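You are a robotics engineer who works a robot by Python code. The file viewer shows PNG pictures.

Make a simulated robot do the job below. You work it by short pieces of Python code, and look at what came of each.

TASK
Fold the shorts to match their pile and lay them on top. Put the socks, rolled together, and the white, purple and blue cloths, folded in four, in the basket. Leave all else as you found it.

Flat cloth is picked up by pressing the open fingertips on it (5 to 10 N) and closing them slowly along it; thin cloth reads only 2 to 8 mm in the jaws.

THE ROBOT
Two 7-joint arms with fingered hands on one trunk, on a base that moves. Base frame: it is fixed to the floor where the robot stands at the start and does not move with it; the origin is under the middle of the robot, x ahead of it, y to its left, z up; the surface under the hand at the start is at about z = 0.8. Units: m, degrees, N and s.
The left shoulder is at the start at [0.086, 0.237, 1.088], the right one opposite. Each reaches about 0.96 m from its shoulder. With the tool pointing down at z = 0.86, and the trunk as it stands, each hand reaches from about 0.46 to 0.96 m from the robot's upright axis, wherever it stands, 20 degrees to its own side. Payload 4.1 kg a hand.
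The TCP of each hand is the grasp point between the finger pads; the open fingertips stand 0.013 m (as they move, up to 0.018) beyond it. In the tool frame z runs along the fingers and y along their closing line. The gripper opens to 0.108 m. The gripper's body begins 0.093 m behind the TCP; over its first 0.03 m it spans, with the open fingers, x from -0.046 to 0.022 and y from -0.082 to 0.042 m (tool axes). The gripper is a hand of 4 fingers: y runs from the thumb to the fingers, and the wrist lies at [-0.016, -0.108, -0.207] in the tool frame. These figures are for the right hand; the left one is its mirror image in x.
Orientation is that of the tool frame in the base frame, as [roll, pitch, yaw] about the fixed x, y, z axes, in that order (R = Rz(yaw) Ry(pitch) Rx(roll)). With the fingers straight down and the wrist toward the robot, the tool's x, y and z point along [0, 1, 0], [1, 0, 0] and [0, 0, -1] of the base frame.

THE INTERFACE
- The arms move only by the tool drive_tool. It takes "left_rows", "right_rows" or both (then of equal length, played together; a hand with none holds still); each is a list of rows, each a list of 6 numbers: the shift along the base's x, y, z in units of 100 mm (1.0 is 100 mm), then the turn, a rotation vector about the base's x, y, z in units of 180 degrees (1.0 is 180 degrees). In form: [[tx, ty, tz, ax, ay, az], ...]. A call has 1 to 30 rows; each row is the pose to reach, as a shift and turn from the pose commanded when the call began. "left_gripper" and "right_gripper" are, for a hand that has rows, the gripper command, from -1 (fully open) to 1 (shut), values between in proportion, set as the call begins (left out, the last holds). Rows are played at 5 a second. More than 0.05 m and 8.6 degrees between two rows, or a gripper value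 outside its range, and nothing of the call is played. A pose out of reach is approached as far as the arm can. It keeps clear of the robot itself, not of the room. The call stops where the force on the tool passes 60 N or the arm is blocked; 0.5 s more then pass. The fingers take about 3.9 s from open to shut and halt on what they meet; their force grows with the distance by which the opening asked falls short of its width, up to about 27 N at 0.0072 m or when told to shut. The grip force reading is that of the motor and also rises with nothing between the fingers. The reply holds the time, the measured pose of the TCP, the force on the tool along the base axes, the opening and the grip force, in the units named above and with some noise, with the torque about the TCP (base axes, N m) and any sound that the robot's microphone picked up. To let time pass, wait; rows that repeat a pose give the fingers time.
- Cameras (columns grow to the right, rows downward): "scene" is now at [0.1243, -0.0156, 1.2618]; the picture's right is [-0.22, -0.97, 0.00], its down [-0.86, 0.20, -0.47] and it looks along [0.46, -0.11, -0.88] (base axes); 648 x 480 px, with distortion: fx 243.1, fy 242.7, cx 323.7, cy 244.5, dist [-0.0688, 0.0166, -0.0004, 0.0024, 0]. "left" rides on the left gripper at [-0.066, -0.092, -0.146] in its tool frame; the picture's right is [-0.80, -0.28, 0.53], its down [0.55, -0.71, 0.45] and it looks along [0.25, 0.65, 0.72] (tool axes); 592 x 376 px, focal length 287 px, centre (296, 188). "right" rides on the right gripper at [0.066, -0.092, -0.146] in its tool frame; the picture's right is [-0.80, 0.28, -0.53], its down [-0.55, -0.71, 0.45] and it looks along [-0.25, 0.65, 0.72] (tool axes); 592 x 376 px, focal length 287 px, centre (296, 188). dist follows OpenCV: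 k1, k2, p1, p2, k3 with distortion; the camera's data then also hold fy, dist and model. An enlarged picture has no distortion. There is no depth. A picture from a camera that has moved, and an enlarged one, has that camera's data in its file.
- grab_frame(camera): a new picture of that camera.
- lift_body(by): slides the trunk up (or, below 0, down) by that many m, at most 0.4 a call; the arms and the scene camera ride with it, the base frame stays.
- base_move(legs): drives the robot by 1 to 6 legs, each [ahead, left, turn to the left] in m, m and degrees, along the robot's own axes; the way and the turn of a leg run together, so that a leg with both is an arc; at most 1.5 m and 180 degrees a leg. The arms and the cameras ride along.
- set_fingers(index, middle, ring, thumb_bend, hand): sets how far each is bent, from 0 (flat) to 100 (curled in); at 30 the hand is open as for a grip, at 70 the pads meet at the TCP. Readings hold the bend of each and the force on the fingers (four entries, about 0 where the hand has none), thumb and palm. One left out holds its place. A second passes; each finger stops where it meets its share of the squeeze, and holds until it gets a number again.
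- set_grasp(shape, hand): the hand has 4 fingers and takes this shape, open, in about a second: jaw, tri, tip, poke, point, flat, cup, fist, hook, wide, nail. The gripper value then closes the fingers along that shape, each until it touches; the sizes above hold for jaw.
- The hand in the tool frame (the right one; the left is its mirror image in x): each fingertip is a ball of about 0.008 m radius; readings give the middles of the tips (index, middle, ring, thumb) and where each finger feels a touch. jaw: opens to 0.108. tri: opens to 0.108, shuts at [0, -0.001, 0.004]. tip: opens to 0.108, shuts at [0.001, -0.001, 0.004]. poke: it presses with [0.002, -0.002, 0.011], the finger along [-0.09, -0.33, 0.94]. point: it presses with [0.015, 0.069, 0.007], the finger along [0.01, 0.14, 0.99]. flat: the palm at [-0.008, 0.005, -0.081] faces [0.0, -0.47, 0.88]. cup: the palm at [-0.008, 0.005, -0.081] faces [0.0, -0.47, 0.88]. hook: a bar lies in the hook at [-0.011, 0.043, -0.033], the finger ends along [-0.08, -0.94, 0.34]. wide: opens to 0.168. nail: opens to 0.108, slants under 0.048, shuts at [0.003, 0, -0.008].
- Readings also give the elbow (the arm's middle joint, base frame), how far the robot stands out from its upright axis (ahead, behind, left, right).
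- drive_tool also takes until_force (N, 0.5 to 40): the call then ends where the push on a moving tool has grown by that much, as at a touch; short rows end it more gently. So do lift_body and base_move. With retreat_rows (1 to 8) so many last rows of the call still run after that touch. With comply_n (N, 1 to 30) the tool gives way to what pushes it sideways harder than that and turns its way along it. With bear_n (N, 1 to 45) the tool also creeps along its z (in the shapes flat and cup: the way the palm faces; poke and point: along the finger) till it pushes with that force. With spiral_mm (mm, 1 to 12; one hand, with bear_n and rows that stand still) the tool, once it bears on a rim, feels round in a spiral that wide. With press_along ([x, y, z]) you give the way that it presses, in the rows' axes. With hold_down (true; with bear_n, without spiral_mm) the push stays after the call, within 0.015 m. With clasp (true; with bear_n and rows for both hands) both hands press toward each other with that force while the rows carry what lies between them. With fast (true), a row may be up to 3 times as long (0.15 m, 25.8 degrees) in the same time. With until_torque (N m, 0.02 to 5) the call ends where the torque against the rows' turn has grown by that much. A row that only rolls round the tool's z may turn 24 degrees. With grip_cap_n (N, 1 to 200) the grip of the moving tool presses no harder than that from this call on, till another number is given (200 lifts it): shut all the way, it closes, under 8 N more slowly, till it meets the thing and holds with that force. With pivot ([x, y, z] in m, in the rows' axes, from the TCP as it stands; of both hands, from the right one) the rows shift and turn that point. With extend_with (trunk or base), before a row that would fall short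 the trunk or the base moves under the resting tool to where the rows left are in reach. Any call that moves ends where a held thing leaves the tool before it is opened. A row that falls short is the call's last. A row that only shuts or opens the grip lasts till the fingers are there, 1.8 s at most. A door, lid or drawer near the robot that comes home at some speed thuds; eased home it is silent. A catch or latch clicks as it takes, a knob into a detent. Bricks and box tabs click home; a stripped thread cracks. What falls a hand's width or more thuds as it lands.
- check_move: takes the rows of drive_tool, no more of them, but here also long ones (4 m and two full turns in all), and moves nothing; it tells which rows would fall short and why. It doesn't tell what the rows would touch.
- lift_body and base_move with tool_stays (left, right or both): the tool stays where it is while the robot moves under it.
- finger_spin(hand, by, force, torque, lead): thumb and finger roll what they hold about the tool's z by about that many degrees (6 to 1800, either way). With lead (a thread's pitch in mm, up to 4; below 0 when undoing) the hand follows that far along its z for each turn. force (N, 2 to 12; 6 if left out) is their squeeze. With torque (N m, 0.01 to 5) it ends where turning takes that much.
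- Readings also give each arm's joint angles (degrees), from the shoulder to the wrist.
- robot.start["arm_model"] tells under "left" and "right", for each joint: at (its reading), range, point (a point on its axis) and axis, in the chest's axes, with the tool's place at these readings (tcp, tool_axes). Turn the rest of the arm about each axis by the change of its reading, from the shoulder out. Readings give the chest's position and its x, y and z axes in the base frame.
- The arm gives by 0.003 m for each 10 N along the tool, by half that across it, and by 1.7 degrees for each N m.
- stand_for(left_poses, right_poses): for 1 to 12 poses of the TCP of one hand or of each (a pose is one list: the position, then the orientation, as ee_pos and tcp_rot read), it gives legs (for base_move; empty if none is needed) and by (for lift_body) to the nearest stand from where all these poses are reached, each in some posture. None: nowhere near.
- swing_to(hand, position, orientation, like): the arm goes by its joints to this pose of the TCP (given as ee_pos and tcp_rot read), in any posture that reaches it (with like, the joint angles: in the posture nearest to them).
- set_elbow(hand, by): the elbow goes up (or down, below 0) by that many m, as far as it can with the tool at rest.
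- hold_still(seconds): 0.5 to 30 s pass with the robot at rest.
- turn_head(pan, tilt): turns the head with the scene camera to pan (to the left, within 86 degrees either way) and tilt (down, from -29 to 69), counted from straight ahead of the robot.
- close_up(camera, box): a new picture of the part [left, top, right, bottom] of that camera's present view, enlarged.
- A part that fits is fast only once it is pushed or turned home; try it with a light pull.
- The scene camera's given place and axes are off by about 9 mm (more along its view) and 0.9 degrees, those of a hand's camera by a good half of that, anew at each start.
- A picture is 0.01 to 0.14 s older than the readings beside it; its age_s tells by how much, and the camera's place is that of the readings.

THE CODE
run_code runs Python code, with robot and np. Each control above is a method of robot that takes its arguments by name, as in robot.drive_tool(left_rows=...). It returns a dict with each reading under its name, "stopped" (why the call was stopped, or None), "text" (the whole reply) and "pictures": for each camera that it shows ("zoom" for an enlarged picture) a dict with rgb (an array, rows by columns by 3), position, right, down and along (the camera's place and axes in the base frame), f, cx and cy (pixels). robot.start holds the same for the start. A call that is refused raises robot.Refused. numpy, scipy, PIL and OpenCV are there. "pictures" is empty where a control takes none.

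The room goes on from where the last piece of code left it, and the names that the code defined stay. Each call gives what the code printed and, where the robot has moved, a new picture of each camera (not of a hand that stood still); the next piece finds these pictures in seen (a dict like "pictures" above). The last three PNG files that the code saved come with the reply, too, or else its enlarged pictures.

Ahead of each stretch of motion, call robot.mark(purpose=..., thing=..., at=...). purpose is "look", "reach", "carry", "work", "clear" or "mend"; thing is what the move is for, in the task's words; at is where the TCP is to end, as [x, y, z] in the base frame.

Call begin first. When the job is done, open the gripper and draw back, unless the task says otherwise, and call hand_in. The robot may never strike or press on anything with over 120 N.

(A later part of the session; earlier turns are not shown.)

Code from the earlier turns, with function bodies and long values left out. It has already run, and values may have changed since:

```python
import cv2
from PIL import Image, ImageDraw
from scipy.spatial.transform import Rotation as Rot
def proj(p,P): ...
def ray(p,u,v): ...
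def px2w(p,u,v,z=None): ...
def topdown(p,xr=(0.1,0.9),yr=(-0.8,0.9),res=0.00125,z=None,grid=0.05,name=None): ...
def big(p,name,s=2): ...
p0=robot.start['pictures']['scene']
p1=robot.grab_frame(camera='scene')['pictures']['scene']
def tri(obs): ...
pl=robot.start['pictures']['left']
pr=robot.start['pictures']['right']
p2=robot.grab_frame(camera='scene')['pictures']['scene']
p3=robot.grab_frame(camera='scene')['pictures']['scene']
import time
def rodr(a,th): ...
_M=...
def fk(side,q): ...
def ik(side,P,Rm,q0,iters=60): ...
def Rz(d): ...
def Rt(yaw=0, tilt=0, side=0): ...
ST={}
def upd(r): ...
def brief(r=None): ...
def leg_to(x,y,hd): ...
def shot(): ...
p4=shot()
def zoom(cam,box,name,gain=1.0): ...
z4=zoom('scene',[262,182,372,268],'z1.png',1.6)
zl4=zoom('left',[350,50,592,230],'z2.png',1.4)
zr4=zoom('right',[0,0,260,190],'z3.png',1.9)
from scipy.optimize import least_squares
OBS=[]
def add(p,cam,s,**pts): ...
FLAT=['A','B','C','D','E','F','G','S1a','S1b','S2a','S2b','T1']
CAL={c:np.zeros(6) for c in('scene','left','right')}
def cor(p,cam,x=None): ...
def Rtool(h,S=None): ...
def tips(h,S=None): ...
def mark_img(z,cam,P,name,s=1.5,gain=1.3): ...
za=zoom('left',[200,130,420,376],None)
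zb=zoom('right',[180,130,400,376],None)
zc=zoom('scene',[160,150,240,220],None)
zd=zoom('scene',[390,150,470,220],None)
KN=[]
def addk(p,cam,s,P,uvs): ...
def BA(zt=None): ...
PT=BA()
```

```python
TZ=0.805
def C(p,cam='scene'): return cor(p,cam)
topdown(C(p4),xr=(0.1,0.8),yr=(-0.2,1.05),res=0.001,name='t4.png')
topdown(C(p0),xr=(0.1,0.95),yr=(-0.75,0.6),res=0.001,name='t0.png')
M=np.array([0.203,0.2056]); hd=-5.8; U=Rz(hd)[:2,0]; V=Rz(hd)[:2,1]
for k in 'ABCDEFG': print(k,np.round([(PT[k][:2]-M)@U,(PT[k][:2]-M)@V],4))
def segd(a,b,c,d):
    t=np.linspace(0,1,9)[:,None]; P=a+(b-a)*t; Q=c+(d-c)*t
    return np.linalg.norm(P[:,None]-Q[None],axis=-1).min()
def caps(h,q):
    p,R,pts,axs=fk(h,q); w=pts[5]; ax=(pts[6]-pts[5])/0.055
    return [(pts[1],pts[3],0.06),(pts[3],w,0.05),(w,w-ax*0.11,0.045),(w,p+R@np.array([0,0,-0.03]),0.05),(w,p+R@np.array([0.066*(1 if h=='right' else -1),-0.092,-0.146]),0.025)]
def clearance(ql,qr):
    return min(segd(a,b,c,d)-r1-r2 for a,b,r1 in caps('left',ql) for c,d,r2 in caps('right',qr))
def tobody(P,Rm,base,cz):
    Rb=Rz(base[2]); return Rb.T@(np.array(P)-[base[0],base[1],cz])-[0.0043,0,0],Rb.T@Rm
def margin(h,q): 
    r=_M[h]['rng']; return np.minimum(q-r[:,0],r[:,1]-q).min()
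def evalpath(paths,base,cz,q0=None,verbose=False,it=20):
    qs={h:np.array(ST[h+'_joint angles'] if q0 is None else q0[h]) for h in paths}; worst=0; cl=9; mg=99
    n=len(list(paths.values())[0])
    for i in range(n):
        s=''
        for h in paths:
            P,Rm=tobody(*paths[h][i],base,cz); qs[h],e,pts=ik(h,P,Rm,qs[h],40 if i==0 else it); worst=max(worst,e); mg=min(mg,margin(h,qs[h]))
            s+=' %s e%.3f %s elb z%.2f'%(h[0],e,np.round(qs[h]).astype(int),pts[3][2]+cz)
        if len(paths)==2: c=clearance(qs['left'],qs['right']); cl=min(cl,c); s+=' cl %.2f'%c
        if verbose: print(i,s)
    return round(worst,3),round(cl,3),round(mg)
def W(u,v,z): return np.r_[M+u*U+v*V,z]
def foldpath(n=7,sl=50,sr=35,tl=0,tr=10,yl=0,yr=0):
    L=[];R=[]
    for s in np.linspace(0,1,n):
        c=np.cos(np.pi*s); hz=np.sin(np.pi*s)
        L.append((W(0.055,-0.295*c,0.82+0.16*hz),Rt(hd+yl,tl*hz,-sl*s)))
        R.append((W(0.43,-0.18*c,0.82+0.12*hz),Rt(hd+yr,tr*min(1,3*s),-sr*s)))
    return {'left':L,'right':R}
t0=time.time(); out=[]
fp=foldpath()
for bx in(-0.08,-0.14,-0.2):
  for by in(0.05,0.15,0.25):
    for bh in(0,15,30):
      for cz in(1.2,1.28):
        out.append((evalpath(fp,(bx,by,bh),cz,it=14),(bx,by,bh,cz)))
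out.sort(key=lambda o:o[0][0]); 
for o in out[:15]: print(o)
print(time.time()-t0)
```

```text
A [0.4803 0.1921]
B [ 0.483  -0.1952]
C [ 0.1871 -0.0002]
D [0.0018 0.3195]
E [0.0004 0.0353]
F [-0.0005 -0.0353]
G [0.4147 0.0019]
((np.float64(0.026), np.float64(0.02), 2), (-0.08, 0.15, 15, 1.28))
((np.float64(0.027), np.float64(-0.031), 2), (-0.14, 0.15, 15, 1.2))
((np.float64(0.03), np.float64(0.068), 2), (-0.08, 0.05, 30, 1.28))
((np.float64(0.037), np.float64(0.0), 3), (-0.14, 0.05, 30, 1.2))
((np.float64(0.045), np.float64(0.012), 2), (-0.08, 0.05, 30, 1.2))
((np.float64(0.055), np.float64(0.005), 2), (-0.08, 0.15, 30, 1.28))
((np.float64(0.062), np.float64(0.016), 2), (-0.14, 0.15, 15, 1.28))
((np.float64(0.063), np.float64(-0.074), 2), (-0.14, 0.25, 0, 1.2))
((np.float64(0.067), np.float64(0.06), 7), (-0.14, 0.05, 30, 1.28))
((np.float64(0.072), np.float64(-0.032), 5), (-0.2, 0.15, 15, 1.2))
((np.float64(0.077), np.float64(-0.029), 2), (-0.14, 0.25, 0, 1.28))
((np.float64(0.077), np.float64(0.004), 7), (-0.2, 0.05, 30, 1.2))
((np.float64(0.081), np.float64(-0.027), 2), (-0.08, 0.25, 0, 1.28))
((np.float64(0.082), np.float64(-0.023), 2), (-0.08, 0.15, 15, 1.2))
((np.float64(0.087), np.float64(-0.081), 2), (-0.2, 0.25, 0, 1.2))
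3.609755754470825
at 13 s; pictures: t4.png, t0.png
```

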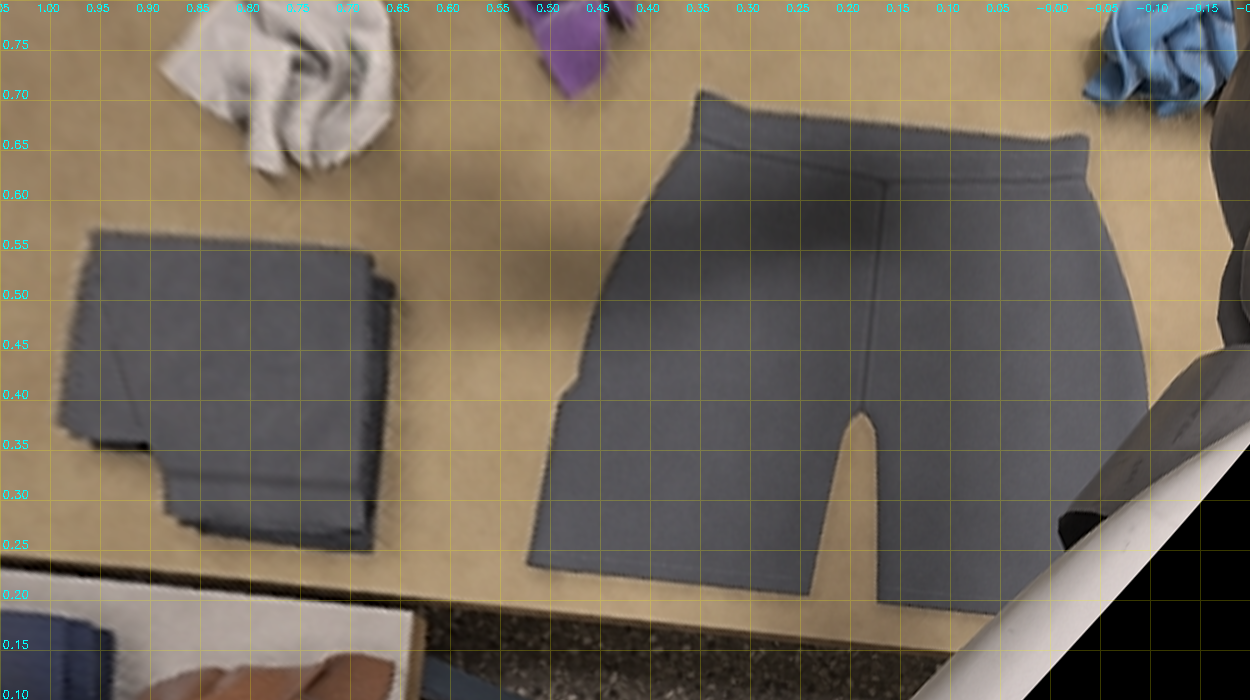

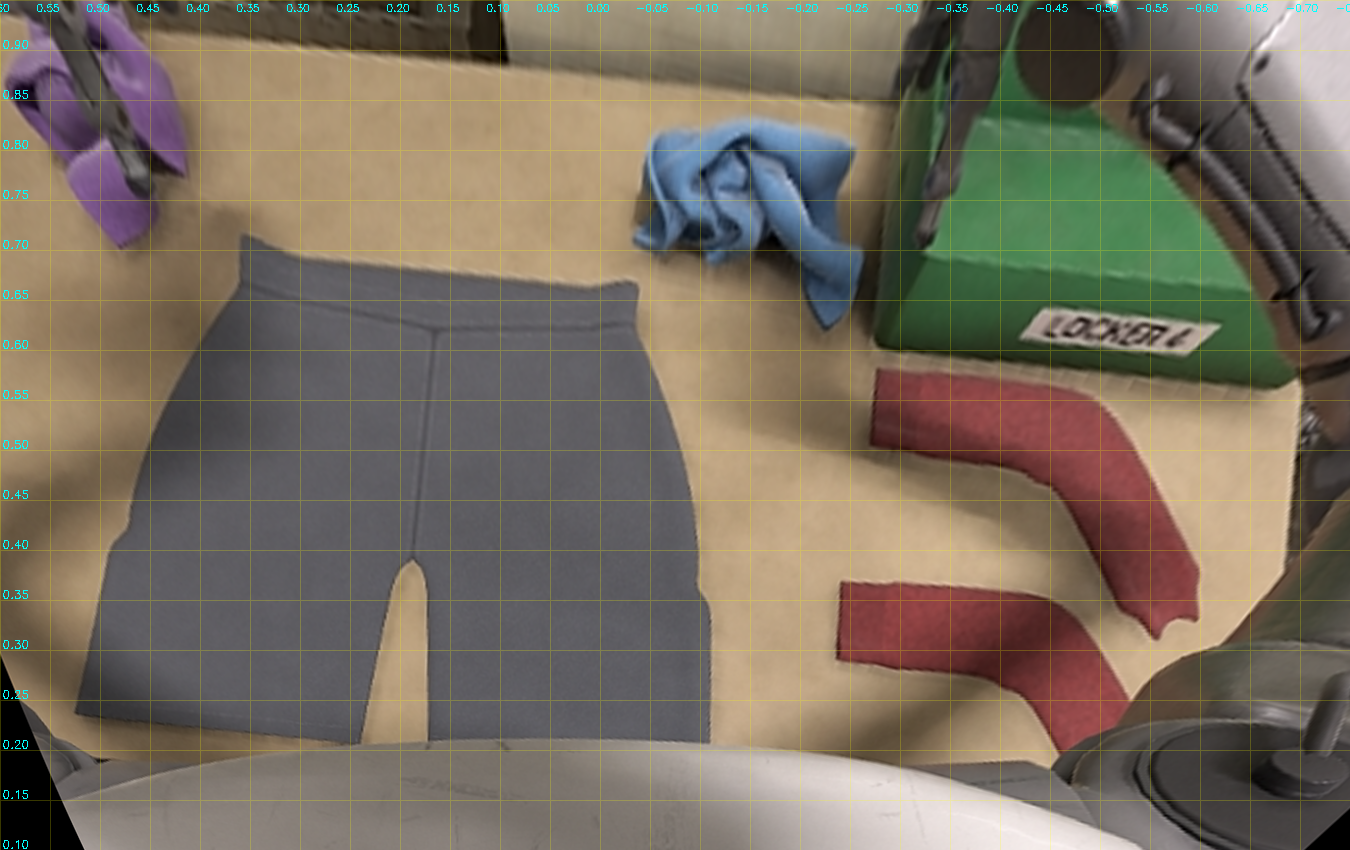

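```python
def cur(h): return np.array(ST[h+'_ee_pos']),Rtool(h)
def torow(P,Rm,P0,R0_):
    return list(map(float,np.r_[(np.array(P)-P0)/0.1,Rot.from_matrix(Rm@R0_.T).as_rotvec()/np.pi]))
def rebase(P,Rm,base,cz):
    b=ST['robot x, y, heading']; Rb=Rz(b[2]-base[2])
    return Rb@(np.array(P)-[base[0],base[1],cz])+[b[0],b[1],ST['chest position'][2]],Rb@Rm
def chk(paths,base=None,cz=None,pr=True):
    kw={}
    for h,pa in paths.items():
        P0,R0_=cur(h); rows=[]
        for e in pa:
            P,Rm=e[0],e[1]; b=e[2] if len(e)>2 else base
            if b is not None: P,Rm=rebase(P,Rm,b,ST['chest position'][2] if cz is None else cz)
            rows.append(torow(P,Rm,P0,R0_))
        kw[h+'_rows']=rows
    t=robot.check_move(**kw)['text']; t='\n'.join(l for l in t.split('\n') if 'fingertips at' not in l)
    if pr: print(t)
    return t
def fold1(angs,sl=50,sr=40,yl=0,yr=0,tr=0):
    L=[];R=[]
    for a in angs:
        s=a/180; c=np.cos(np.pi*s); hz=np.sin(np.pi*s)
        L.append((W(0.055,-0.295*c,0.82+0.25*hz),Rt(hd+yl,0,-sl*s)))
        R.append((W(0.43,-0.18*c,0.82+0.15*hz),Rt(hd+yr,tr*min(1,3*s),-sr*s)))
    return {'left':L,'right':R}
for name,angs,bys in(('first',[0,25,50,75],(-0.25,-0.15,-0.05,0.05)),('second',[105,130,155,180],(0.05,0.15,0.25))):
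    out=[]; fp=fold1(angs,tr=12,yr=10)
    for bx in(-0.06,-0.1,-0.14,-0.18):
      for by in bys:
        for bh in(10,20,30,40):
          for cz in(1.28,):
            out.append((tuple(map(float,evalpath(fp,(bx,by,bh),cz,it=14))),(bx,by,bh,cz)))
    out.sort(key=lambda o:(round(o[0][0],2),-o[0][1])); print(name)
    for o in out[:10]: print(o)
```

```text
first
((0.0, 0.088, 4.0), (-0.1, -0.25, 40, 1.28))
((0.0, 0.088, 4.0), (-0.1, -0.15, 40, 1.28))
((0.0, 0.088, 2.0), (-0.1, -0.05, 40, 1.28))
((0.0, 0.088, 3.0), (-0.14, -0.25, 30, 1.28))
((0.0, 0.088, 10.0), (-0.14, -0.25, 40, 1.28))
((0.0, 0.088, 3.0), (-0.14, -0.15, 30, 1.28))
((0.0, 0.088, 10.0), (-0.14, -0.15, 40, 1.28))
((0.0, 0.088, 2.0), (-0.14, -0.05, 30, 1.28))
((0.0, 0.088, 9.0), (-0.14, -0.05, 40, 1.28))
((0.0, 0.088, 17.0), (-0.18, -0.25, 40, 1.28))
second
((0.0, 0.08, 2.0), (-0.06, 0.05, 40, 1.28))
((0.0, 0.08, 2.0), (-0.06, 0.25, 40, 1.28))
((0.0, 0.08, 7.0), (-0.1, 0.05, 40, 1.28))
((0.0, 0.08, 5.0), (-0.1, 0.15, 40, 1.28))
((0.0, 0.08, 2.0), (-0.1, 0.25, 30, 1.28))
((0.0, 0.08, 8.0), (-0.1, 0.25, 40, 1.28))
((0.002, 0.08, 14.0), (-0.14, 0.05, 40, 1.28))
((0.0, 0.08, 5.0), (-0.14, 0.15, 30, 1.28))
((0.0, 0.08, 12.0), (-0.14, 0.15, 40, 1.28))
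((0.0, 0.08, 2.0), (-0.14, 0.25, 20, 1.28))
at 13 s; pictures: none, as the robot has not moved
```

```python
out=[]; fp=fold1([0,30,60,90,120,150,180],tr=0,yr=10,sl=50,sr=35)
for bx in(-0.04,-0.08,-0.12,-0.16):
  for by in(-0.12,-0.06,0,0.06,0.12):
    for bh in(35,42,49,56):
      for cz in(1.28,):
        out.append((tuple(map(float,evalpath(fp,(bx,by,bh),cz,it=14))),(bx,by,bh,cz)))
out.sort(key=lambda o:(round(o[0][0],2),-o[0][2]))
for o in out[:14]: print(o)
for o in out[:4]:
    b=o[1]; print(b); 
    pre={h:[(fp[h][0][0]+[0,0,0.12],fp[h][0][1])]+fp[h] for h in fp}
    chk(pre,b[:3],b[3])
evalpath(fp,out[0][1][:3],1.28,verbose=True)
```

```text
((0.0, 0.049, 5.0), (-0.08, 0, 49, 1.28))
((0.0, 0.036, 3.0), (-0.08, 0, 56, 1.28))
((0.0, 0.03, 2.0), (-0.04, 0.06, 56, 1.28))
((0.001, 0.012, 2.0), (-0.04, 0.12, 49, 1.28))
((0.0, 0.018, 2.0), (-0.08, 0.06, 42, 1.28))
((0.0, 0.008, 2.0), (-0.08, 0.06, 49, 1.28))
((0.004, 0.002, 2.0), (-0.12, 0.06, 42, 1.28))
((0.005, 0.035, 5.0), (-0.12, 0, 49, 1.28))
((0.011, 0.11, 2.0), (-0.04, -0.06, 49, 1.28))
((0.008, 0.033, 2.0), (-0.04, 0.06, 49, 1.28))
((0.014, 0.064, 2.0), (-0.08, 0, 42, 1.28))
((0.015, 0.019, 2.0), (-0.08, 0.06, 56, 1.28))
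((0.019, 0.019, 3.0), (-0.12, 0.06, 35, 1.28))
((0.022, 0.058, 2.0), (-0.04, 0, 56, 1.28))
(-0.08, 0, 49, 1.28)
left hand would fall short: row 1, 2, 3, 4, 5 (row 1: joint 4, 6 at its end (1 is at the shoulder); short by 0.639 m and 44.0 degrees; another posture of the arm reaches the last pose; with extend_with the robot looks for a place from which the rows are in reach)
(-0.08, 0, 56, 1.28)
left hand would fall short: row 1, 2, 3, 4, 5 (row 1: joint 4, 6 at its end (1 is at the shoulder); short by 0.676 m and 51.0 degrees; another posture of the arm reaches the last pose; with extend_with the robot looks for a place from which the rows are in reach)
(-0.04, 0.06, 56, 1.28)
left hand would fall short: row 1, 2, 3, 4, 5, 6 (row 1: joint 4, 6 at its end (1 is at the shoulder); short by 0.736 m and 53.0 degrees; another posture of the arm reaches the last pose; with extend_with the robot looks for a place from which the rows are in reach)
(-0.04, 0.12, 49, 1.28)
left hand would fall short: row 1, 2, 3, 4, 5, 6 (row 1: joint 4, 6 at its end (1 is at the shoulder); short by 0.765 m and 47.0 degrees; another posture of the arm reaches the last pose; with extend_with the robot looks for a place from which the rows are in reach)
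0  l e0.000 [  2 -13 -98  98 -21 -83  42] elb z0.92 r e0.000 [ -9  70 -31 117  12 -67  98] elb z1.13 cl 0.09
1  l e0.000 [   5  -17  -90  117  -11 -100   35] elb z0.93 r e0.000 [  1  76 -33 125  22 -81  95] elb z1.17 cl 0.05
2  l e0.000 [  43   -2  -72  136   26 -101   64] elb z1.00 r e0.000 [ 25  76 -47 125  32 -94  95] elb z1.20 cl 0.08
3  l e0.000 [ 51  24 -56 137  54 -79  60] elb z1.08 r e0.000 [  51   69  -69  115   41 -100   98] elb z1.23 cl 0.15
4  l e0.000 [ 49  39 -48 121  79 -63  34] elb z1.11 r e0.000 [ 68  55 -86  97  49 -97  98] elb z1.24 cl 0.15
5  l e0.000 [ 46  36 -45  92  99 -63   4] elb z1.09 r e0.000 [ 71  39 -94  73  53 -92  93] elb z1.21 cl 0.17
6  l e0.000 [ 46  22 -38  55 105 -73 -24] elb z1.05 r e0.000 [ 65  21 -95  42  50 -86  82] elb z1.14 cl 0.19
at 13 s; pictures: scene
```

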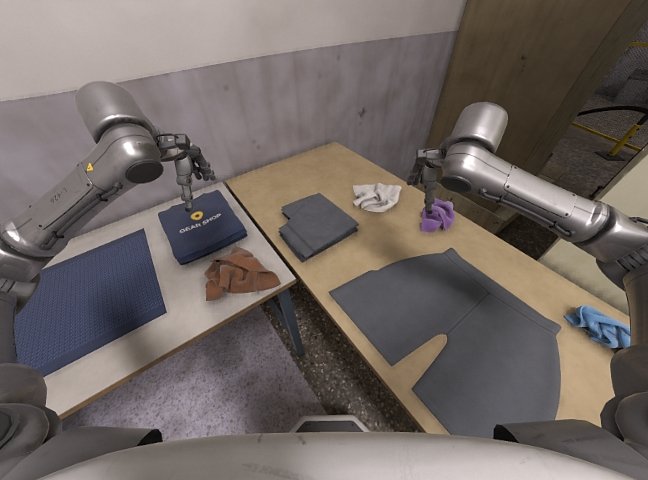

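```python
from scipy.interpolate import PchipInterpolator, CubicSpline
from scipy.spatial.transform import Slerp
def plan(paths,v=0.04,w=7.0,ease=True,nmin=2,lin=False):
    """paths: hand -> list of (P,R) (same count); returns hand -> list of poses, one per row"""
    n=len(list(paths.values())[0]); full={h:[cur(h)]+[(np.array(e[0],float),e[1]) for e in pa] for h,pa in paths.items()}
    d=np.array([max(max(np.linalg.norm(f[i+1][0]-f[i][0])/v,np.degrees(Rot.from_matrix(f[i+1][1]@f[i][1].T).magnitude())/w) for f in full.values()) for i in range(n)])+1e-3
    T=np.r_[0,np.cumsum(d)]
    N=max(nmin,int(np.ceil(T[-1]+(1.5 if ease else 0))))
    while True:
        k=np.arange(1,N+1)
        sp=np.minimum(1,np.minimum(k/2.2,(N+1-k)/2.2)) if ease else np.ones(N)
        t=np.clip(np.cumsum(sp)/sp.sum()*T[-1],0,T[-1]); out={}; ok=True
        for h,f in full.items():
            PP=np.array([e[0] for e in f])
            P=np.stack([np.interp(t,T,PP[:,j]) for j in range(3)],1) if lin or n==1 else PchipInterpolator(T,PP)(t)
            RR=Slerp(T,Rot.from_matrix([e[1] for e in f]))(t).as_matrix(); out[h]=list(zip(P,RR))
            a=[f[0]]+out[h]
            for i in range(N):
                if np.linalg.norm(a[i+1][0]-a[i][0])>0.0485 or np.degrees(Rot.from_matrix(a[i+1][1]@a[i][1].T).magnitude())>8.3: ok=False
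        if ok: return out
        N+=1
def play(pp,grip=None,quiet=False,**kw):
    N=len(list(pp.values())[0]); nch=int(np.ceil(N/30)); sz=int(np.ceil(N/nch)); ref={h:cur(h) for h in pp}
    for c in range(nch):
        a={h+'_rows':[torow(P,Rm,*ref[h]) for P,Rm in pp[h][c*sz:(c+1)*sz]] for h in pp}
        if grip and c==0:
            for h,wd in grip.items(): a[h+'_gripper']=float(np.clip(1-2*wd/0.108,-1,1))
        r=upd(robot.drive_tool(**a,**kw))
        ref={h:pp[h][min(N,(c+1)*sz)-1] for h in pp}
        if r['stopped']: break
    if not quiet: brief(r)
    for h in pp:
        e=np.linalg.norm(cur(h)[0]-pp[h][-1][0])
        if e>0.006 and 'bear_n' not in kw and 'until_force' not in kw: print('  !! %s off by %.3f'%(h,e))
    return r
def go(paths,grip=None,v=0.04,w=7.0,nmin=2,ease=True,lin=False,**kw):
    return play(plan(paths,v,w,ease,nmin,lin),grip,**kw)
def foldA(b1,b2,yl=0,yr=10):
    L=[(W(0.04,-0.295,0.95),Rt(hd+yl),b1),(W(0.04,-0.295,0.82),Rt(hd+yl),b1),(W(0.055,-0.24,0.96),Rt(hd+yl,0,-8),b1),(W(0.055,-0.13,1.04),Rt(hd+yl,0,-20),b1),(W(0.055,0.24,0.96),Rt(hd+yl,0,-40),b2),(W(0.055,0.295,0.83),Rt(hd+yl,0,-55),b2),(W(0.055,0.36,0.88),Rt(hd+yl,0,-50),b2)]
    R=[(W(0.44,-0.18,0.95),Rt(hd+yr),b1),(W(0.44,-0.18,0.82),Rt(hd+yr),b1),(W(0.43,-0.16,0.88),Rt(hd+yr,0,-8),b1),(W(0.43,-0.13,0.93),Rt(hd+yr,0,-15),b1),(W(0.43,0.16,0.88),Rt(hd+yr,0,-35),b2),(W(0.43,0.18,0.83),Rt(hd+yr,0,-45),b2),(W(0.43,0.23,0.88),Rt(hd+yr,0,-35),b2)]
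    return {'left':L,'right':R}
for b1 in[(-0.12,-0.27,40),(-0.15,-0.27,40),(-0.15,-0.22,30),(-0.18,-0.2,30),(-0.14,-0.15,30),(-0.18,-0.12,20)]:
    b2=(b1[0]+0.26*V[0],b1[1]+0.26*V[1],b1[2]); print(b1); f=foldA(b1,b2); chk(f)
    print(evalpath({h:[rebase(P,Rm,b,ST['chest position'][2]) for P,Rm,b in f[h]] for h in f},ST['robot x, y, heading'],ST['chest position'][2]))
```

```text
(-0.12, -0.27, 40)
right hand would fall short: row 6, 7 (row 6: the arm is stretched; short by 0.052 m and 10.0 degrees; no clear posture reaches the last pose from here; it does with the base 0.1 m ahead and 0.0 to the left and the trunk moved by -0.15; with extend_with the robot looks for a place from which the rows are in reach)
(np.float64(0.065), np.float64(0.136), 7)
(-0.15, -0.27, 40)
right hand would fall short: row 5, 6, 7 (row 5: the arm is stretched; short by 0.009 m and 3.0 degrees; no clear posture reaches the last pose from here; it does with the base 0.1 m ahead and 0.0 to the left and the trunk moved by -0.15; with extend_with the robot looks for a place from which the rows are in reach)
(np.float64(0.086), np.float64(0.133), 7)
(-0.15, -0.22, 30)
right hand would fall short: row 5, 6, 7 (row 5: the arm is stretched; short by 0.013 m and 5.0 degrees; no clear posture reaches the last pose from here; it does with the base 0.1 m ahead and 0.0 to the left and the trunk moved by -0.3; with extend_with the robot looks for a place from which the rows are in reach)
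(np.float64(0.09), np.float64(0.132), 6)
(-0.18, -0.2, 30)
right hand would fall short: row 5, 6, 7 (row 5: the arm is stretched; short by 0.017 m and 6.0 degrees; no clear posture reaches the last pose from here; it does with the base 0.1 m ahead and 0.0 to the left and the trunk moved by -0.3; with extend_with the robot looks for a place from which the rows are in reach)
(np.float64(0.093), np.float64(0.132), 10)
(-0.14, -0.15, 30)
left hand would fall short: row 1 (row 1: joint 3, 4 at its end (1 is at the shoulder); short by 0.296 m and 19.0 degrees; another posture of the arm reaches the last pose; with extend_with the robot looks for a place from which the rows are in reach)
right hand would fall short: row 6, 7 (row 6: the arm is stretched; short by 0.022 m and 4.0 degrees; the last pose is in reach with the trunk moved by -0.05 m; with extend_with the robot looks for a place from which the rows are in reach)
(np.float64(0.025), np.float64(0.136), 2)
(-0.18, -0.12, 20)
right hand would fall short: row 5, 6, 7 (row 5: the arm is stretched; short by 0.009 m and 3.0 degrees; no clear posture reaches the last pose from here; it does with the base 0.1 m ahead and 0.0 to the left and the trunk moved by -0.15; with extend_with the robot looks for a place from which the rows are in reach)
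(np.float64(0.08), np.float64(0.122), 2)
at 13 s; pictures: scene
```

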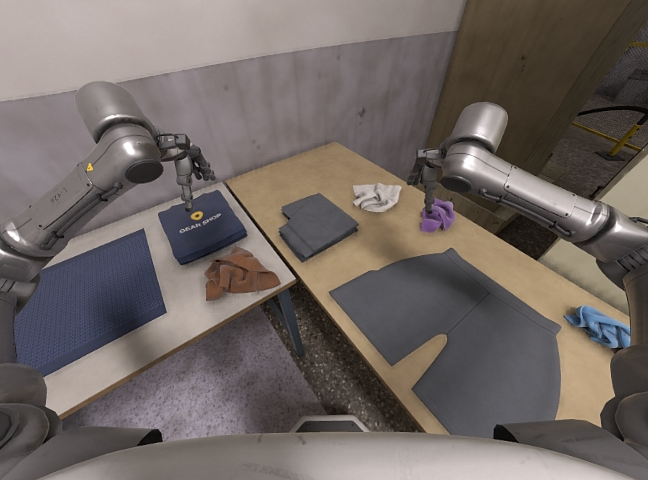

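```python
def foldA(b1,D=0.30,yl=0,yr=10,sr=40):
    b2=(b1[0]+D*V[0],b1[1]+D*V[1],b1[2])
    L=[(W(0.04,-0.295,0.93),Rt(hd+yl),b1),(W(0.04,-0.295,0.82),Rt(hd+yl),b1),(W(0.055,-0.24,0.96),Rt(hd+yl,0,-8),b1),(W(0.055,-D/2,1.02),Rt(hd+yl,0,-20),b1),(W(0.055,0.24,0.96),Rt(hd+yl,0,-40),b2),(W(0.055,0.295,0.83),Rt(hd+yl,0,-55),b2),(W(0.055,0.36,0.88),Rt(hd+yl,0,-50),b2)]
    R=[(W(0.44,-0.18,0.93),Rt(hd+yr),b1),(W(0.44,-0.18,0.82),Rt(hd+yr),b1),(W(0.43,-0.17,0.87),Rt(hd+yr,0,-8),b1),(W(0.43,-D/2,0.905),Rt(hd+yr,0,-15),b1),(W(0.43,0.17,0.87),Rt(hd+yr,0,-30),b2),(W(0.43,0.18,0.83),Rt(hd+yr,0,-sr),b2),(W(0.43,0.215,0.88),Rt(hd+yr,0,-sr+12),b2)]
    return {'left':L,'right':R}
for b1 in[(-0.12,-0.24,40),(-0.12,-0.22,35),(-0.14,-0.2,35),(-0.10,-0.26,35),(-0.12,-0.24,30),(-0.13,-0.2,42),(-0.11,-0.25,45)]:
    print(b1); f=foldA(b1); print(chk(f,pr=False)[:420])
    print(evalpath({h:[rebase(P,Rm,b,ST['chest position'][2]) for P,Rm,b in f[h]] for h in f},ST['robot x, y, heading'],ST['chest position'][2]))
```

```text
(-0.12, -0.24, 40)
every row is in reach
(np.float64(0.0), np.float64(0.14), 8)
(-0.12, -0.22, 35)
every row is in reach
(np.float64(0.0), np.float64(0.14), 5)
(-0.14, -0.2, 35)
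every row is in reach
(np.float64(0.0), np.float64(0.14), 7)
(-0.1, -0.26, 35)
left hand would fall short: row 1 (row 1: joint 3, 4 at its end (1 is at the shoulder); short by 0.217 m and 18.0 degrees; another posture of the arm reaches the last pose; with extend_with the robot looks for a place from which the rows are in reach)
right hand would fall short: row 6 (row 6: the arm is stretched; short by 0.012 m and 3.0 degrees; another posture of the arm reaches the last pose; with extend_with th
(np.float64(0.016), np.float64(0.14), 2)
(-0.12, -0.24, 30)
left hand would fall short: row 1 (row 1: joint 3, 4 at its end (1 is at the shoulder); short by 0.19 m and 14.0 degrees; another posture of the arm reaches the last pose; with extend_with the robot looks for a place from which the rows are in reach)
right hand would fall short: row 6, 7 (row 6: the arm is stretched; short by 0.026 m and 6.0 degrees; the last pose is in reach with the trunk moved by -0.05 m; with ext
(np.float64(0.037), np.float64(0.14), 3)
(-0.13, -0.2, 42)
every row is in reach
(np.float64(0.0), np.float64(0.14), 11)
(-0.11, -0.25, 45)
every row is in reach
(np.float64(0.0), np.float64(0.14), 10)
at 13 s; pictures: scene
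```

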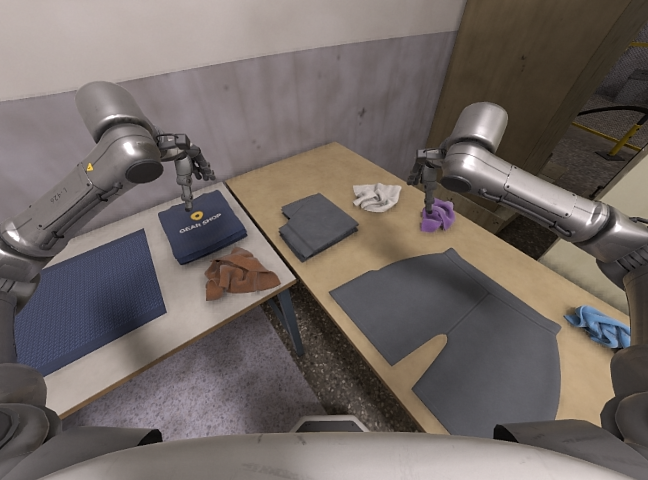

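```python
zw4=zoom('scene',[340,170,415,225],None); zp4=zoom('scene',[400,185,475,240],None)
robot.mark(purpose='reach',thing='shorts',at=W(0.04,-0.295,0.82).round(3).tolist())
brief(robot.base_move(legs=[leg_to(-0.13,-0.22,42)]))
upd(robot.turn_head(pan=-12,tilt=58))
p5=shot(); topdown(C(p5),xr=(0.1,0.8),yr=(-0.4,0.7),res=0.001,name='t5.png')
```

```text
t 16.1 stop=None base [-0.1298, -0.2237, 41.0] chest z 1.282
 left p[0.1331, 0.3956, 1.1671] r[-180.0, 0.1, 131.3] F[-0.9, 0.0, -1.6] w0.1078 g0.1 ff[0.0, 0.0, 0.0, 0.1, 0.0, 0.1] q[47, 62, -26, 128, 56, -98, 58]
 right p[0.5163, 0.0116, 1.1121] r[-179.9, 0.0, 131.2] F[-0.1, 1.9, 0.8] w0.1078 g0.0 ff[0.1, 0.1, 0.0, 0.0, 0.0, 0.1] q[51, 60, -41, 123, 49, -89, 63]
at 17 s; pictures: scene, right, left, t5.png
```

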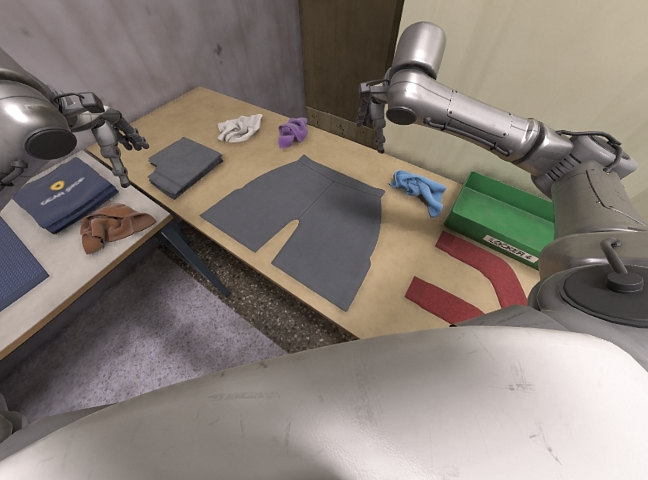

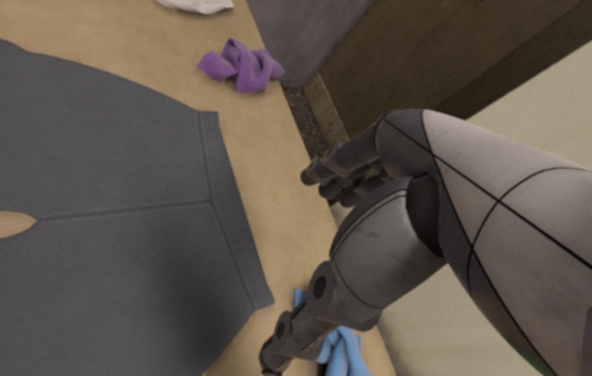

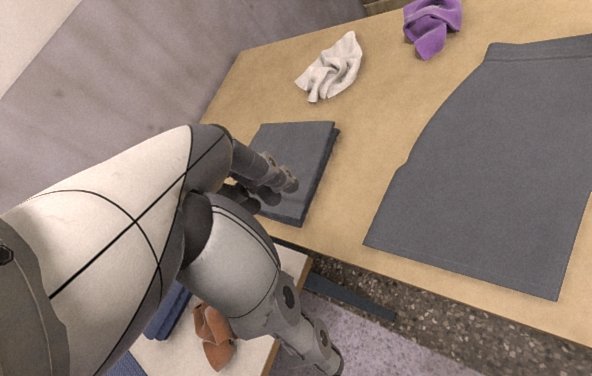

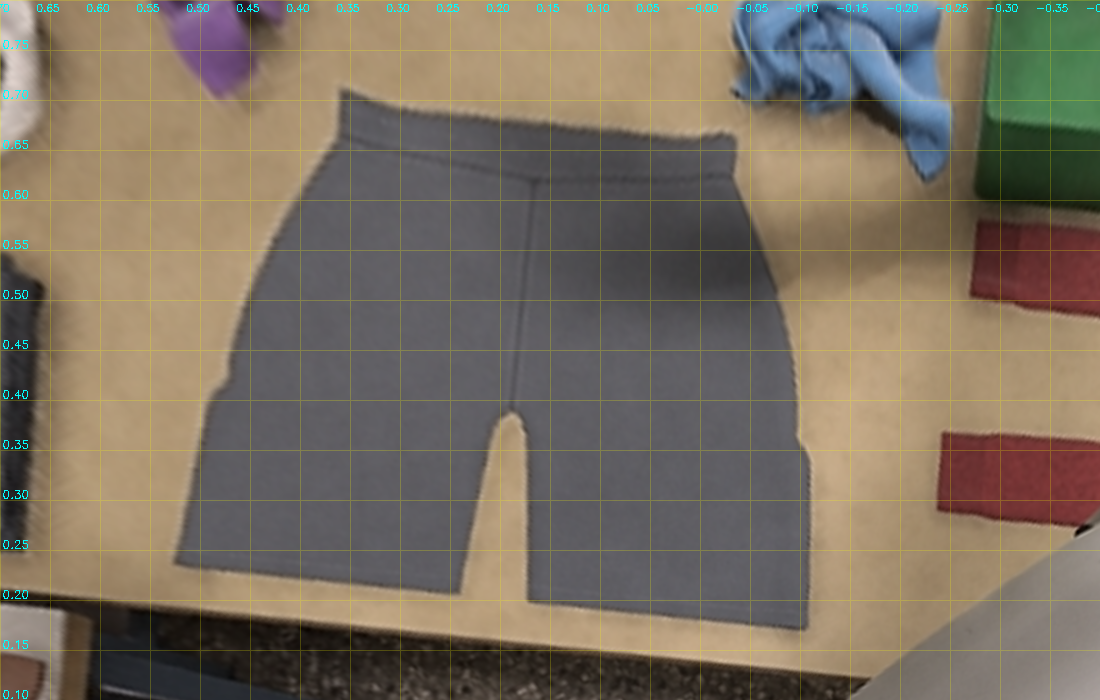

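```python
pr5=seen['right'];pl5=seen['left']
zw5=zoom('scene',[205,100,275,152],None); zp5=zoom('scene',[260,105,325,155],None); zb5=zoom('scene',[375,160,460,225],None); zk5=zoom('scene',[400,160,590,330],None)
zp5r=zoom('right',[180,20,310,105],None); zw5l=zoom('left',[265,20,400,110],None)
GL=W(0.040,-0.294,0.865); GR=W(0.445,-0.178,0.865); RL=Rt(hd); RR=Rt(hd+10)
robot.mark(purpose='reach',thing='shorts',at=GL.round(3).tolist())
pa={'left':[(np.array([0.21,0.10,1.02]),Rt(12)),(GL,RL)],'right':[(np.array([0.59,-0.01,0.99]),Rt(18)),(GR,RR)]}
pp=plan(pa,v=0.045)
t=chk(pp)
if 'every row' in t:
    play(pp,grip={'left':0.042,'right':0.042})
    print(ST['left_fingertips'],ST['right_fingertips'],ST['left_elbow'])
```

```text
every row is in reach
t 21.3 stop=None base [-0.1298, -0.2237, 41.0] chest z 1.282
 left p[0.2123, -0.0922, 0.8662] r[-179.9, 0.1, 84.3] F[-1.6, 0.1, -1.9] w0.0425 g0.0 ff[0.0, 0.0, 0.1, 0.0, 0.0, 0.0] q[38, 16, -87, 125, 6, -85, 61]
 right p[0.6274, -0.0176, 0.8657] r[179.8, -0.1, 94.3] F[-0.5, 1.5, 1.5] w0.0428 g0.1 ff[0.0, 0.0, 0.1, 0.0, 0.0, 0.0] q[38, 45, -51, 91, 21, -80, 86]
[[-0.0087, 0.0283, 0.0039], [0.0106, 0.0281, 0.0042], [0.0274, 0.0284, 0.0002], [0.002, -0.0289, 0.0031]] [[0.0088, 0.0287, 0.0038], [-0.0105, 0.0288, 0.0043], [-0.0261, 0.0303, 0.0002], [-0.0017, -0.0285, 0.0031]] [-0.081, 0.205, 0.991]
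at 21 s; pictures: scene, right, left, 055_zoom.png, 056_zoom.png, 057_zoom.png
```

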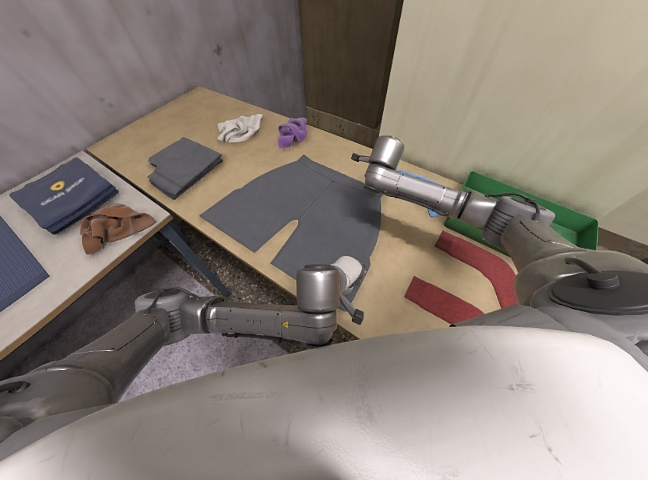

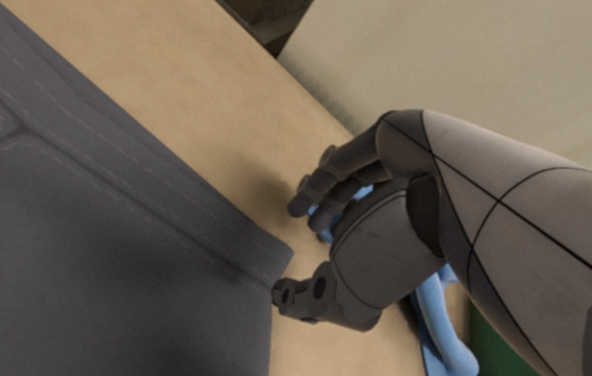

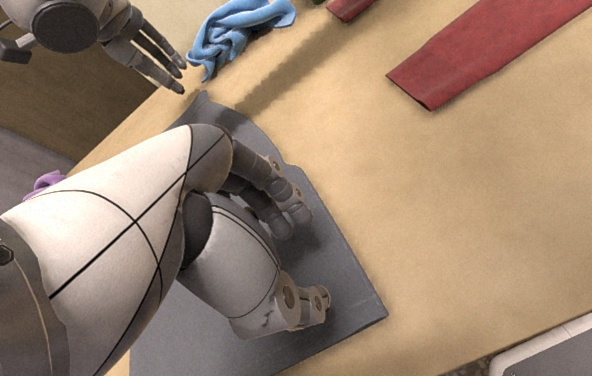

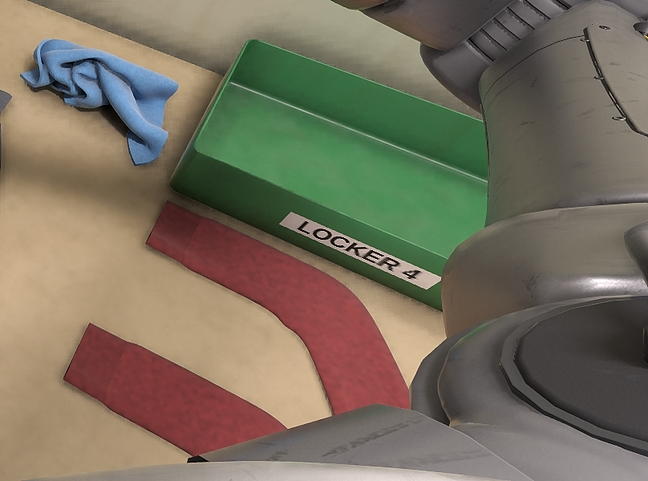

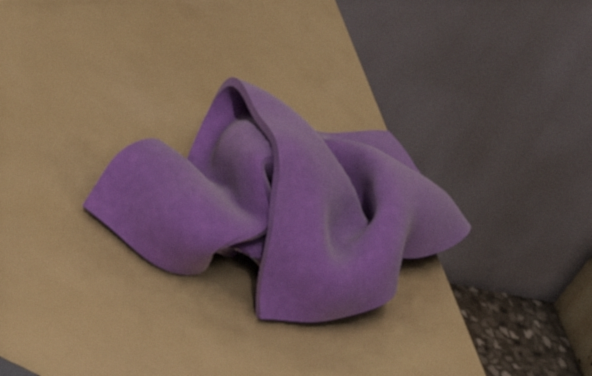

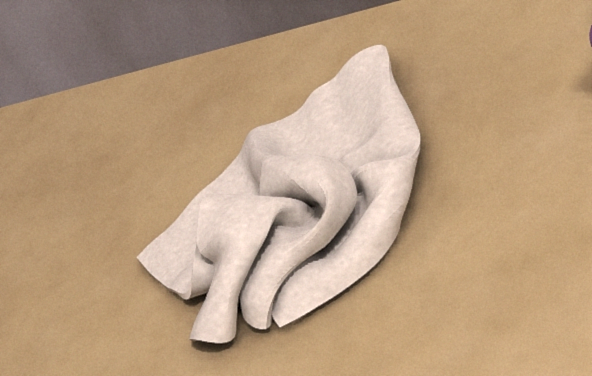

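```python
pr6=seen['right'];pl6=seen['left']
add(p5,'scene',1,A=(304,154.5),B=(384,191),C=(298,220),D=(200,215.5),E=(256,252),F=(270.5,262.5),H=(346.5,311),G=(333.5,181),S2a=(414.5,276),S2b=(404,296),T1=(200.5,86))
add(pr5,'right',1,A=(217.5,111.5),B=(274,302),C=(36,219.5),G=(211,200))
add(pl5,'left',1,A=(489,43),D=(362.5,243.5),E=(557.5,300.5))
add(pr6,'right',1,B=(294,250),G=(24,133))
add(pl6,'left',1,H=(388,315),S2a=(385.5,75),S2b=(431,111))
FLAT.append('H')
PT=BA()
for k in 'ABCDEFGH': print(k,np.round(PT[k],4),np.round([(PT[k][:2]-M)@U,(PT[k][:2]-M)@V],4))
for z in(0.8,0.805):
    print(z,px2w(C(pl6,'left'),388,315,z),px2w(C(pr6,'right'),294,250,z))
```

```text
scene [  3.3   4.5 -18.2] [ 0.64 -0.33  1.37]
left [-5.1 -7.2 -4.4] [0.43 0.24 0.18]
right [-2.2 -3.3 -3.6] [-0.41  0.42 -0.1 ]
z 0.8042322063068809 rms 0.9525288098105797
  out 21 scene A [-2.4  0.4]
  out 22 scene C [ 0.6 -4.8]
  out 38 left A [-3.6 -0.8]
  out 39 left G [ 0.8 -3.5]
  out 74 right B [ 2.2 -2. ]
  out 77 left A [2.2 1.1]
  out 81 right G [-0.2 -3.3]
  out 89 right [0.51401858 0.49142273 1.10799424] [0.6 2.4]
  out 98 scene [0.5284355  0.47919969 1.10829389] [ 3.2 -0.4]
A [0.7015 0.3493 0.8114] [0.4815 0.1933]
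B [ 0.6595 -0.0382  0.8073] [ 0.4788 -0.1965]
C [0.3892 0.1873 0.8042] [0.1871 0.0006]
D [0.2376 0.523  0.8046] [0.0024 0.3192]
E [0.208  0.2415 0.8033] [0.0014 0.0362]
F [0.1993 0.1712 0.804 ] [-0.0002 -0.0346]
G [0.6172 0.1643 0.8032] [0.4163 0.0008]
H [ 0.1708 -0.108   0.8042] [-0.0004 -0.3153]
0.8 [ 0.17173749 -0.10731132  0.8       ] [ 0.66438465 -0.04151255  0.8       ]
0.805 [ 0.17050012 -0.10824368  0.805     ] [ 0.66121718 -0.03948804  0.805     ]
at 21 s; pictures: none, as the robot has not moved
```

```python
GL=W(0.040,-0.294,0.821); GR=W(0.441,-0.179,0.821)
robot.mark(purpose='reach',thing='shorts',at=GL.round(3).tolist())
go({'left':[(GL,RL)],'right':[(GR,RR)]},v=0.02,quiet=True)
z6=[[0]*6]*6
r=robot.drive_tool(left_rows=z6,right_rows=z6,bear_n=7); brief(r)
print(tips('left')[:,2],tips('right')[:,2])
```

```text
t 24.2 stop=None base [-0.1298, -0.2237, 41.0] chest z 1.282
 left p[0.2135, -0.0905, 0.8145] r[179.8, -0.2, 84.3] F[-0.8, 0.8, 8.5] w0.0405 g0.0 ff[0.0, 0.0, 0.1, 0.1, 0.0, 0.0] q[35, 17, -90, 118, 1, -77, 61]
 right p[0.6232, -0.017, 0.8155] r[180.0, 0.0, 94.3] F[1.0, 1.1, 4.4] w0.0428 g0.1 ff[0.0, 0.0, 0.0, 0.1, 0.0, 0.0] q[37, 42, -53, 85, 18, -75, 88]
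[0.81066846 0.81043514 0.81449478 0.81130614] [0.8117 0.8116 0.8153 0.8124]
at 24 s; pictures: scene, right, left
```

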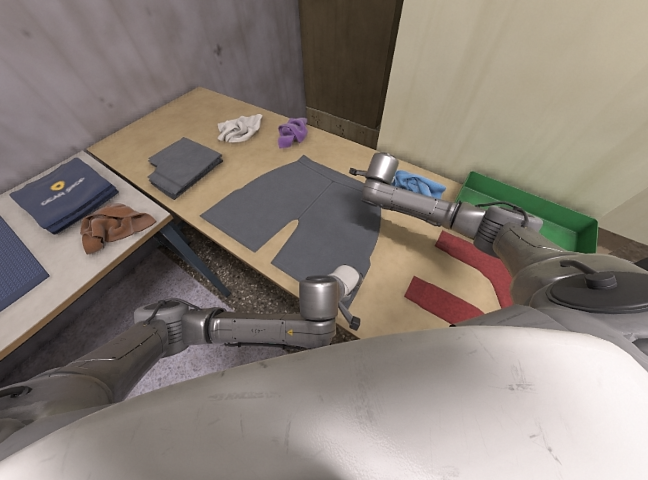

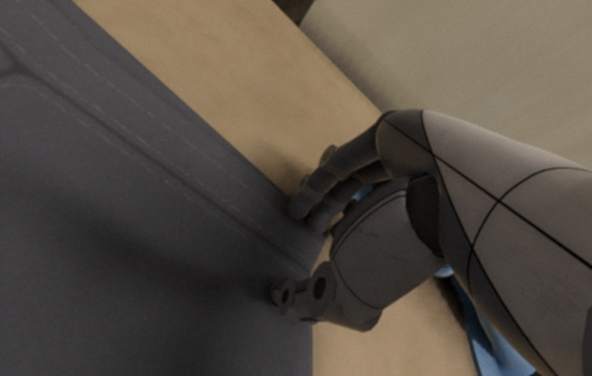

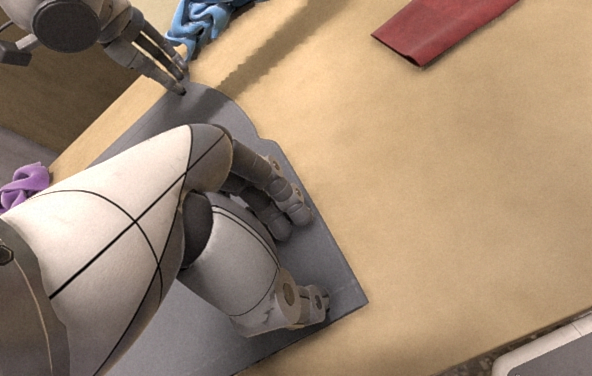

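```python
z6=[[0]*6]*3
r=upd(robot.drive_tool(left_rows=z6,right_rows=z6,bear_n=7)); print(ST['left_contact_force'],ST['right_contact_force'])
def shiftrows(d,n,hold): 
    return [list(map(float,np.r_[np.array(d)*min(1,(i+1)/n)/0.1,0,0,0])) for i in range(n+hold)]
U3=np.r_[U,0];V3=np.r_[V,0]
r=robot.drive_tool(left_rows=shiftrows(0.016*U3,8,4),right_rows=shiftrows(-0.016*U3,8,4),left_gripper=1,right_gripper=1,bear_n=7); brief(r)
print(ST['left_fingertips'],ST['right_fingertips'])
zoom('left',[220,170,420,340],'z1.png',1.3); zoom('right',[200,160,400,340],'z2.png',2.5);
```

```text
[-1.0, 0.6, 6.2] [0.7, 1.2, 5.6]
t 28.1 stop=None base [-0.1298, -0.2236, 41.0] chest z 1.282
 left p[0.2295, -0.0921, 0.815] r[179.7, -0.1, 84.3] F[-0.6, 0.8, 5.1] w0.0000 g26.9 ff[0.1, 0.1, 0.0, 0.1, 0.1, 0.0] q[36, 15, -89, 116, 3, -77, 60]
 right p[0.6066, -0.0144, 0.8154] r[180.0, 0.0, 94.3] F[-0.8, 0.2, 7.0] w0.0000 g26.8 ff[0.1, 0.0, 0.0, 0.0, 0.1, 0.0] q[36, 42, -53, 87, 17, -77, 89]
[[-0.0089, 0.0029, 0.0048], [0.0088, 0.0062, 0.004], [0.0268, 0.0011, 0.0001], [0.0003, -0.0116, 0.0043]] [[0.0084, 0.006, 0.0048], [-0.01, 0.0063, 0.0038], [-0.0276, -0.0001, 0.0012], [0.001, -0.0106, 0.0034]]
at 28 s; pictures: scene, right, left, z1.png, z2.png
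```

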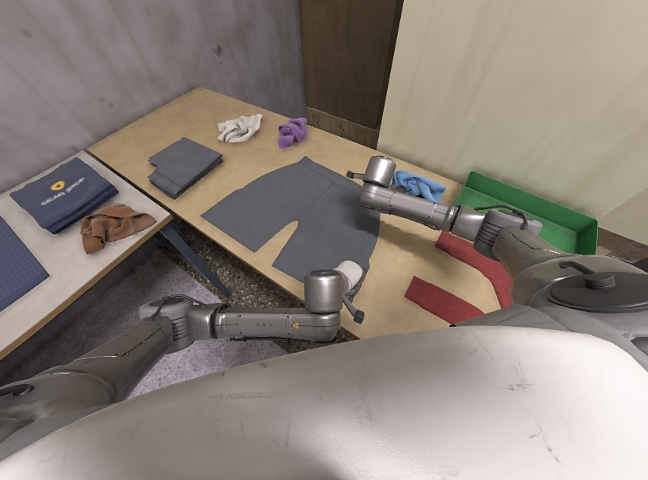

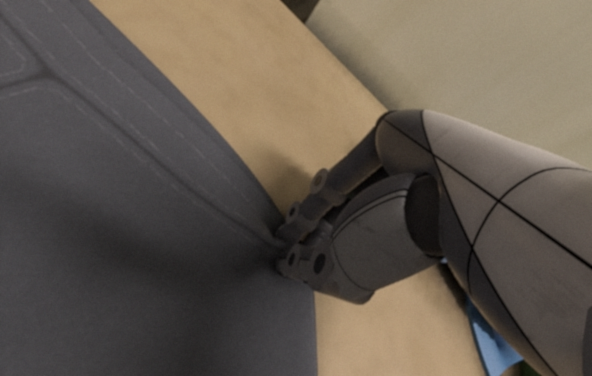

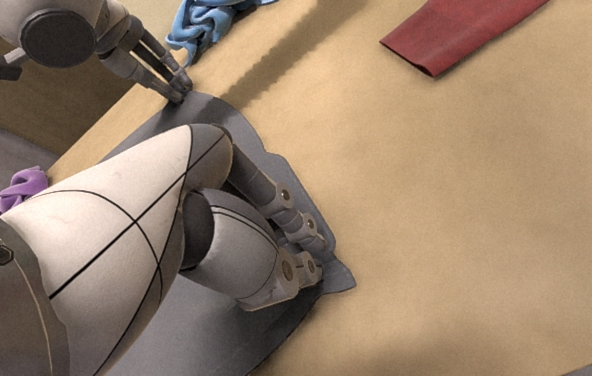

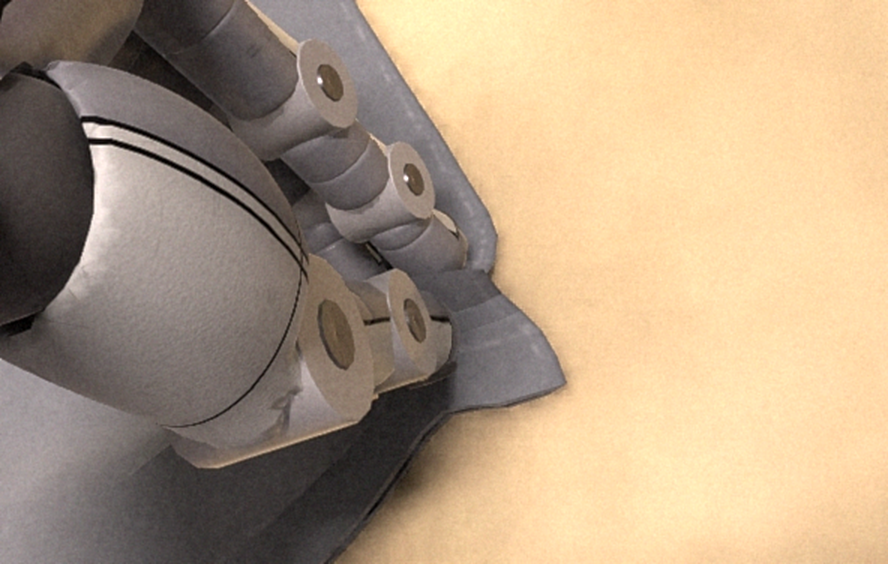

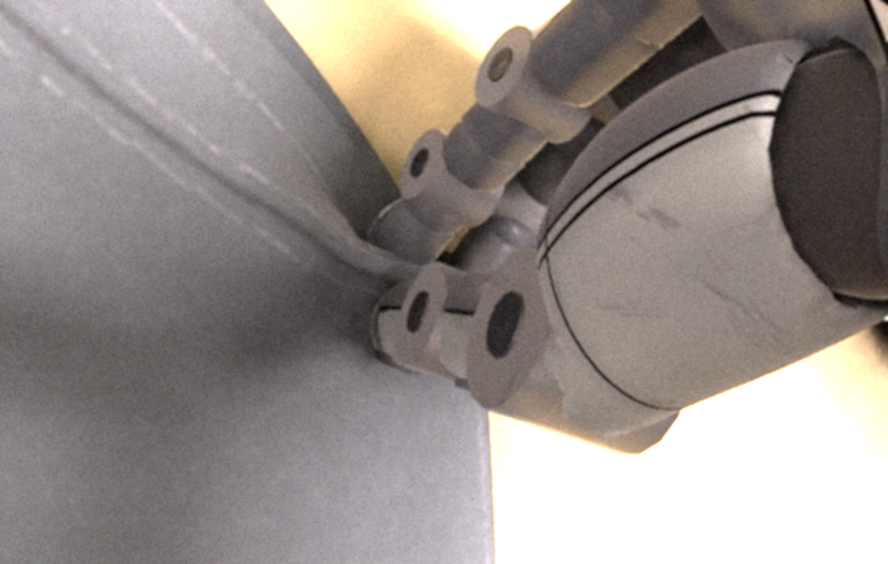

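```python
robot.mark(purpose='work',thing='shorts',at=W(0.056,0.294,0.83).round(3).tolist())
pa={'left':[(W(0.057,-0.283,0.86),Rt(hd,0,-2)),(W(0.058,-0.255,0.92),Rt(hd,0,-8))],
    'right':[(W(0.424,-0.175,0.84),Rt(hd+10,0,-2)),(W(0.423,-0.166,0.87),Rt(hd+10,0,-7))]}
go(pa,v=0.02)
```

```text
t 30.2 stop=None base [-0.1298, -0.2237, 41.0] chest z 1.282
 left p[0.2344, -0.0535, 0.918] r[180.0, 7.9, 83.9] F[0.6, 1.3, -0.8] w0.0000 g26.9 ff[0.0, 0.1, 0.0, 0.0, 0.0, 0.0] q[42, 22, -76, 130, 20, -80, 58]
 right p[0.6078, -0.0027, 0.8673] r[-179.9, 7.1, 93.8] F[-1.5, 2.0, -0.7] w0.0000 g27.2 ff[0.0, 0.0, 0.1, 0.0, 0.1, 0.0] q[42, 41, -53, 89, 20, -89, 84]
at 30 s; pictures: scene, right, left
```

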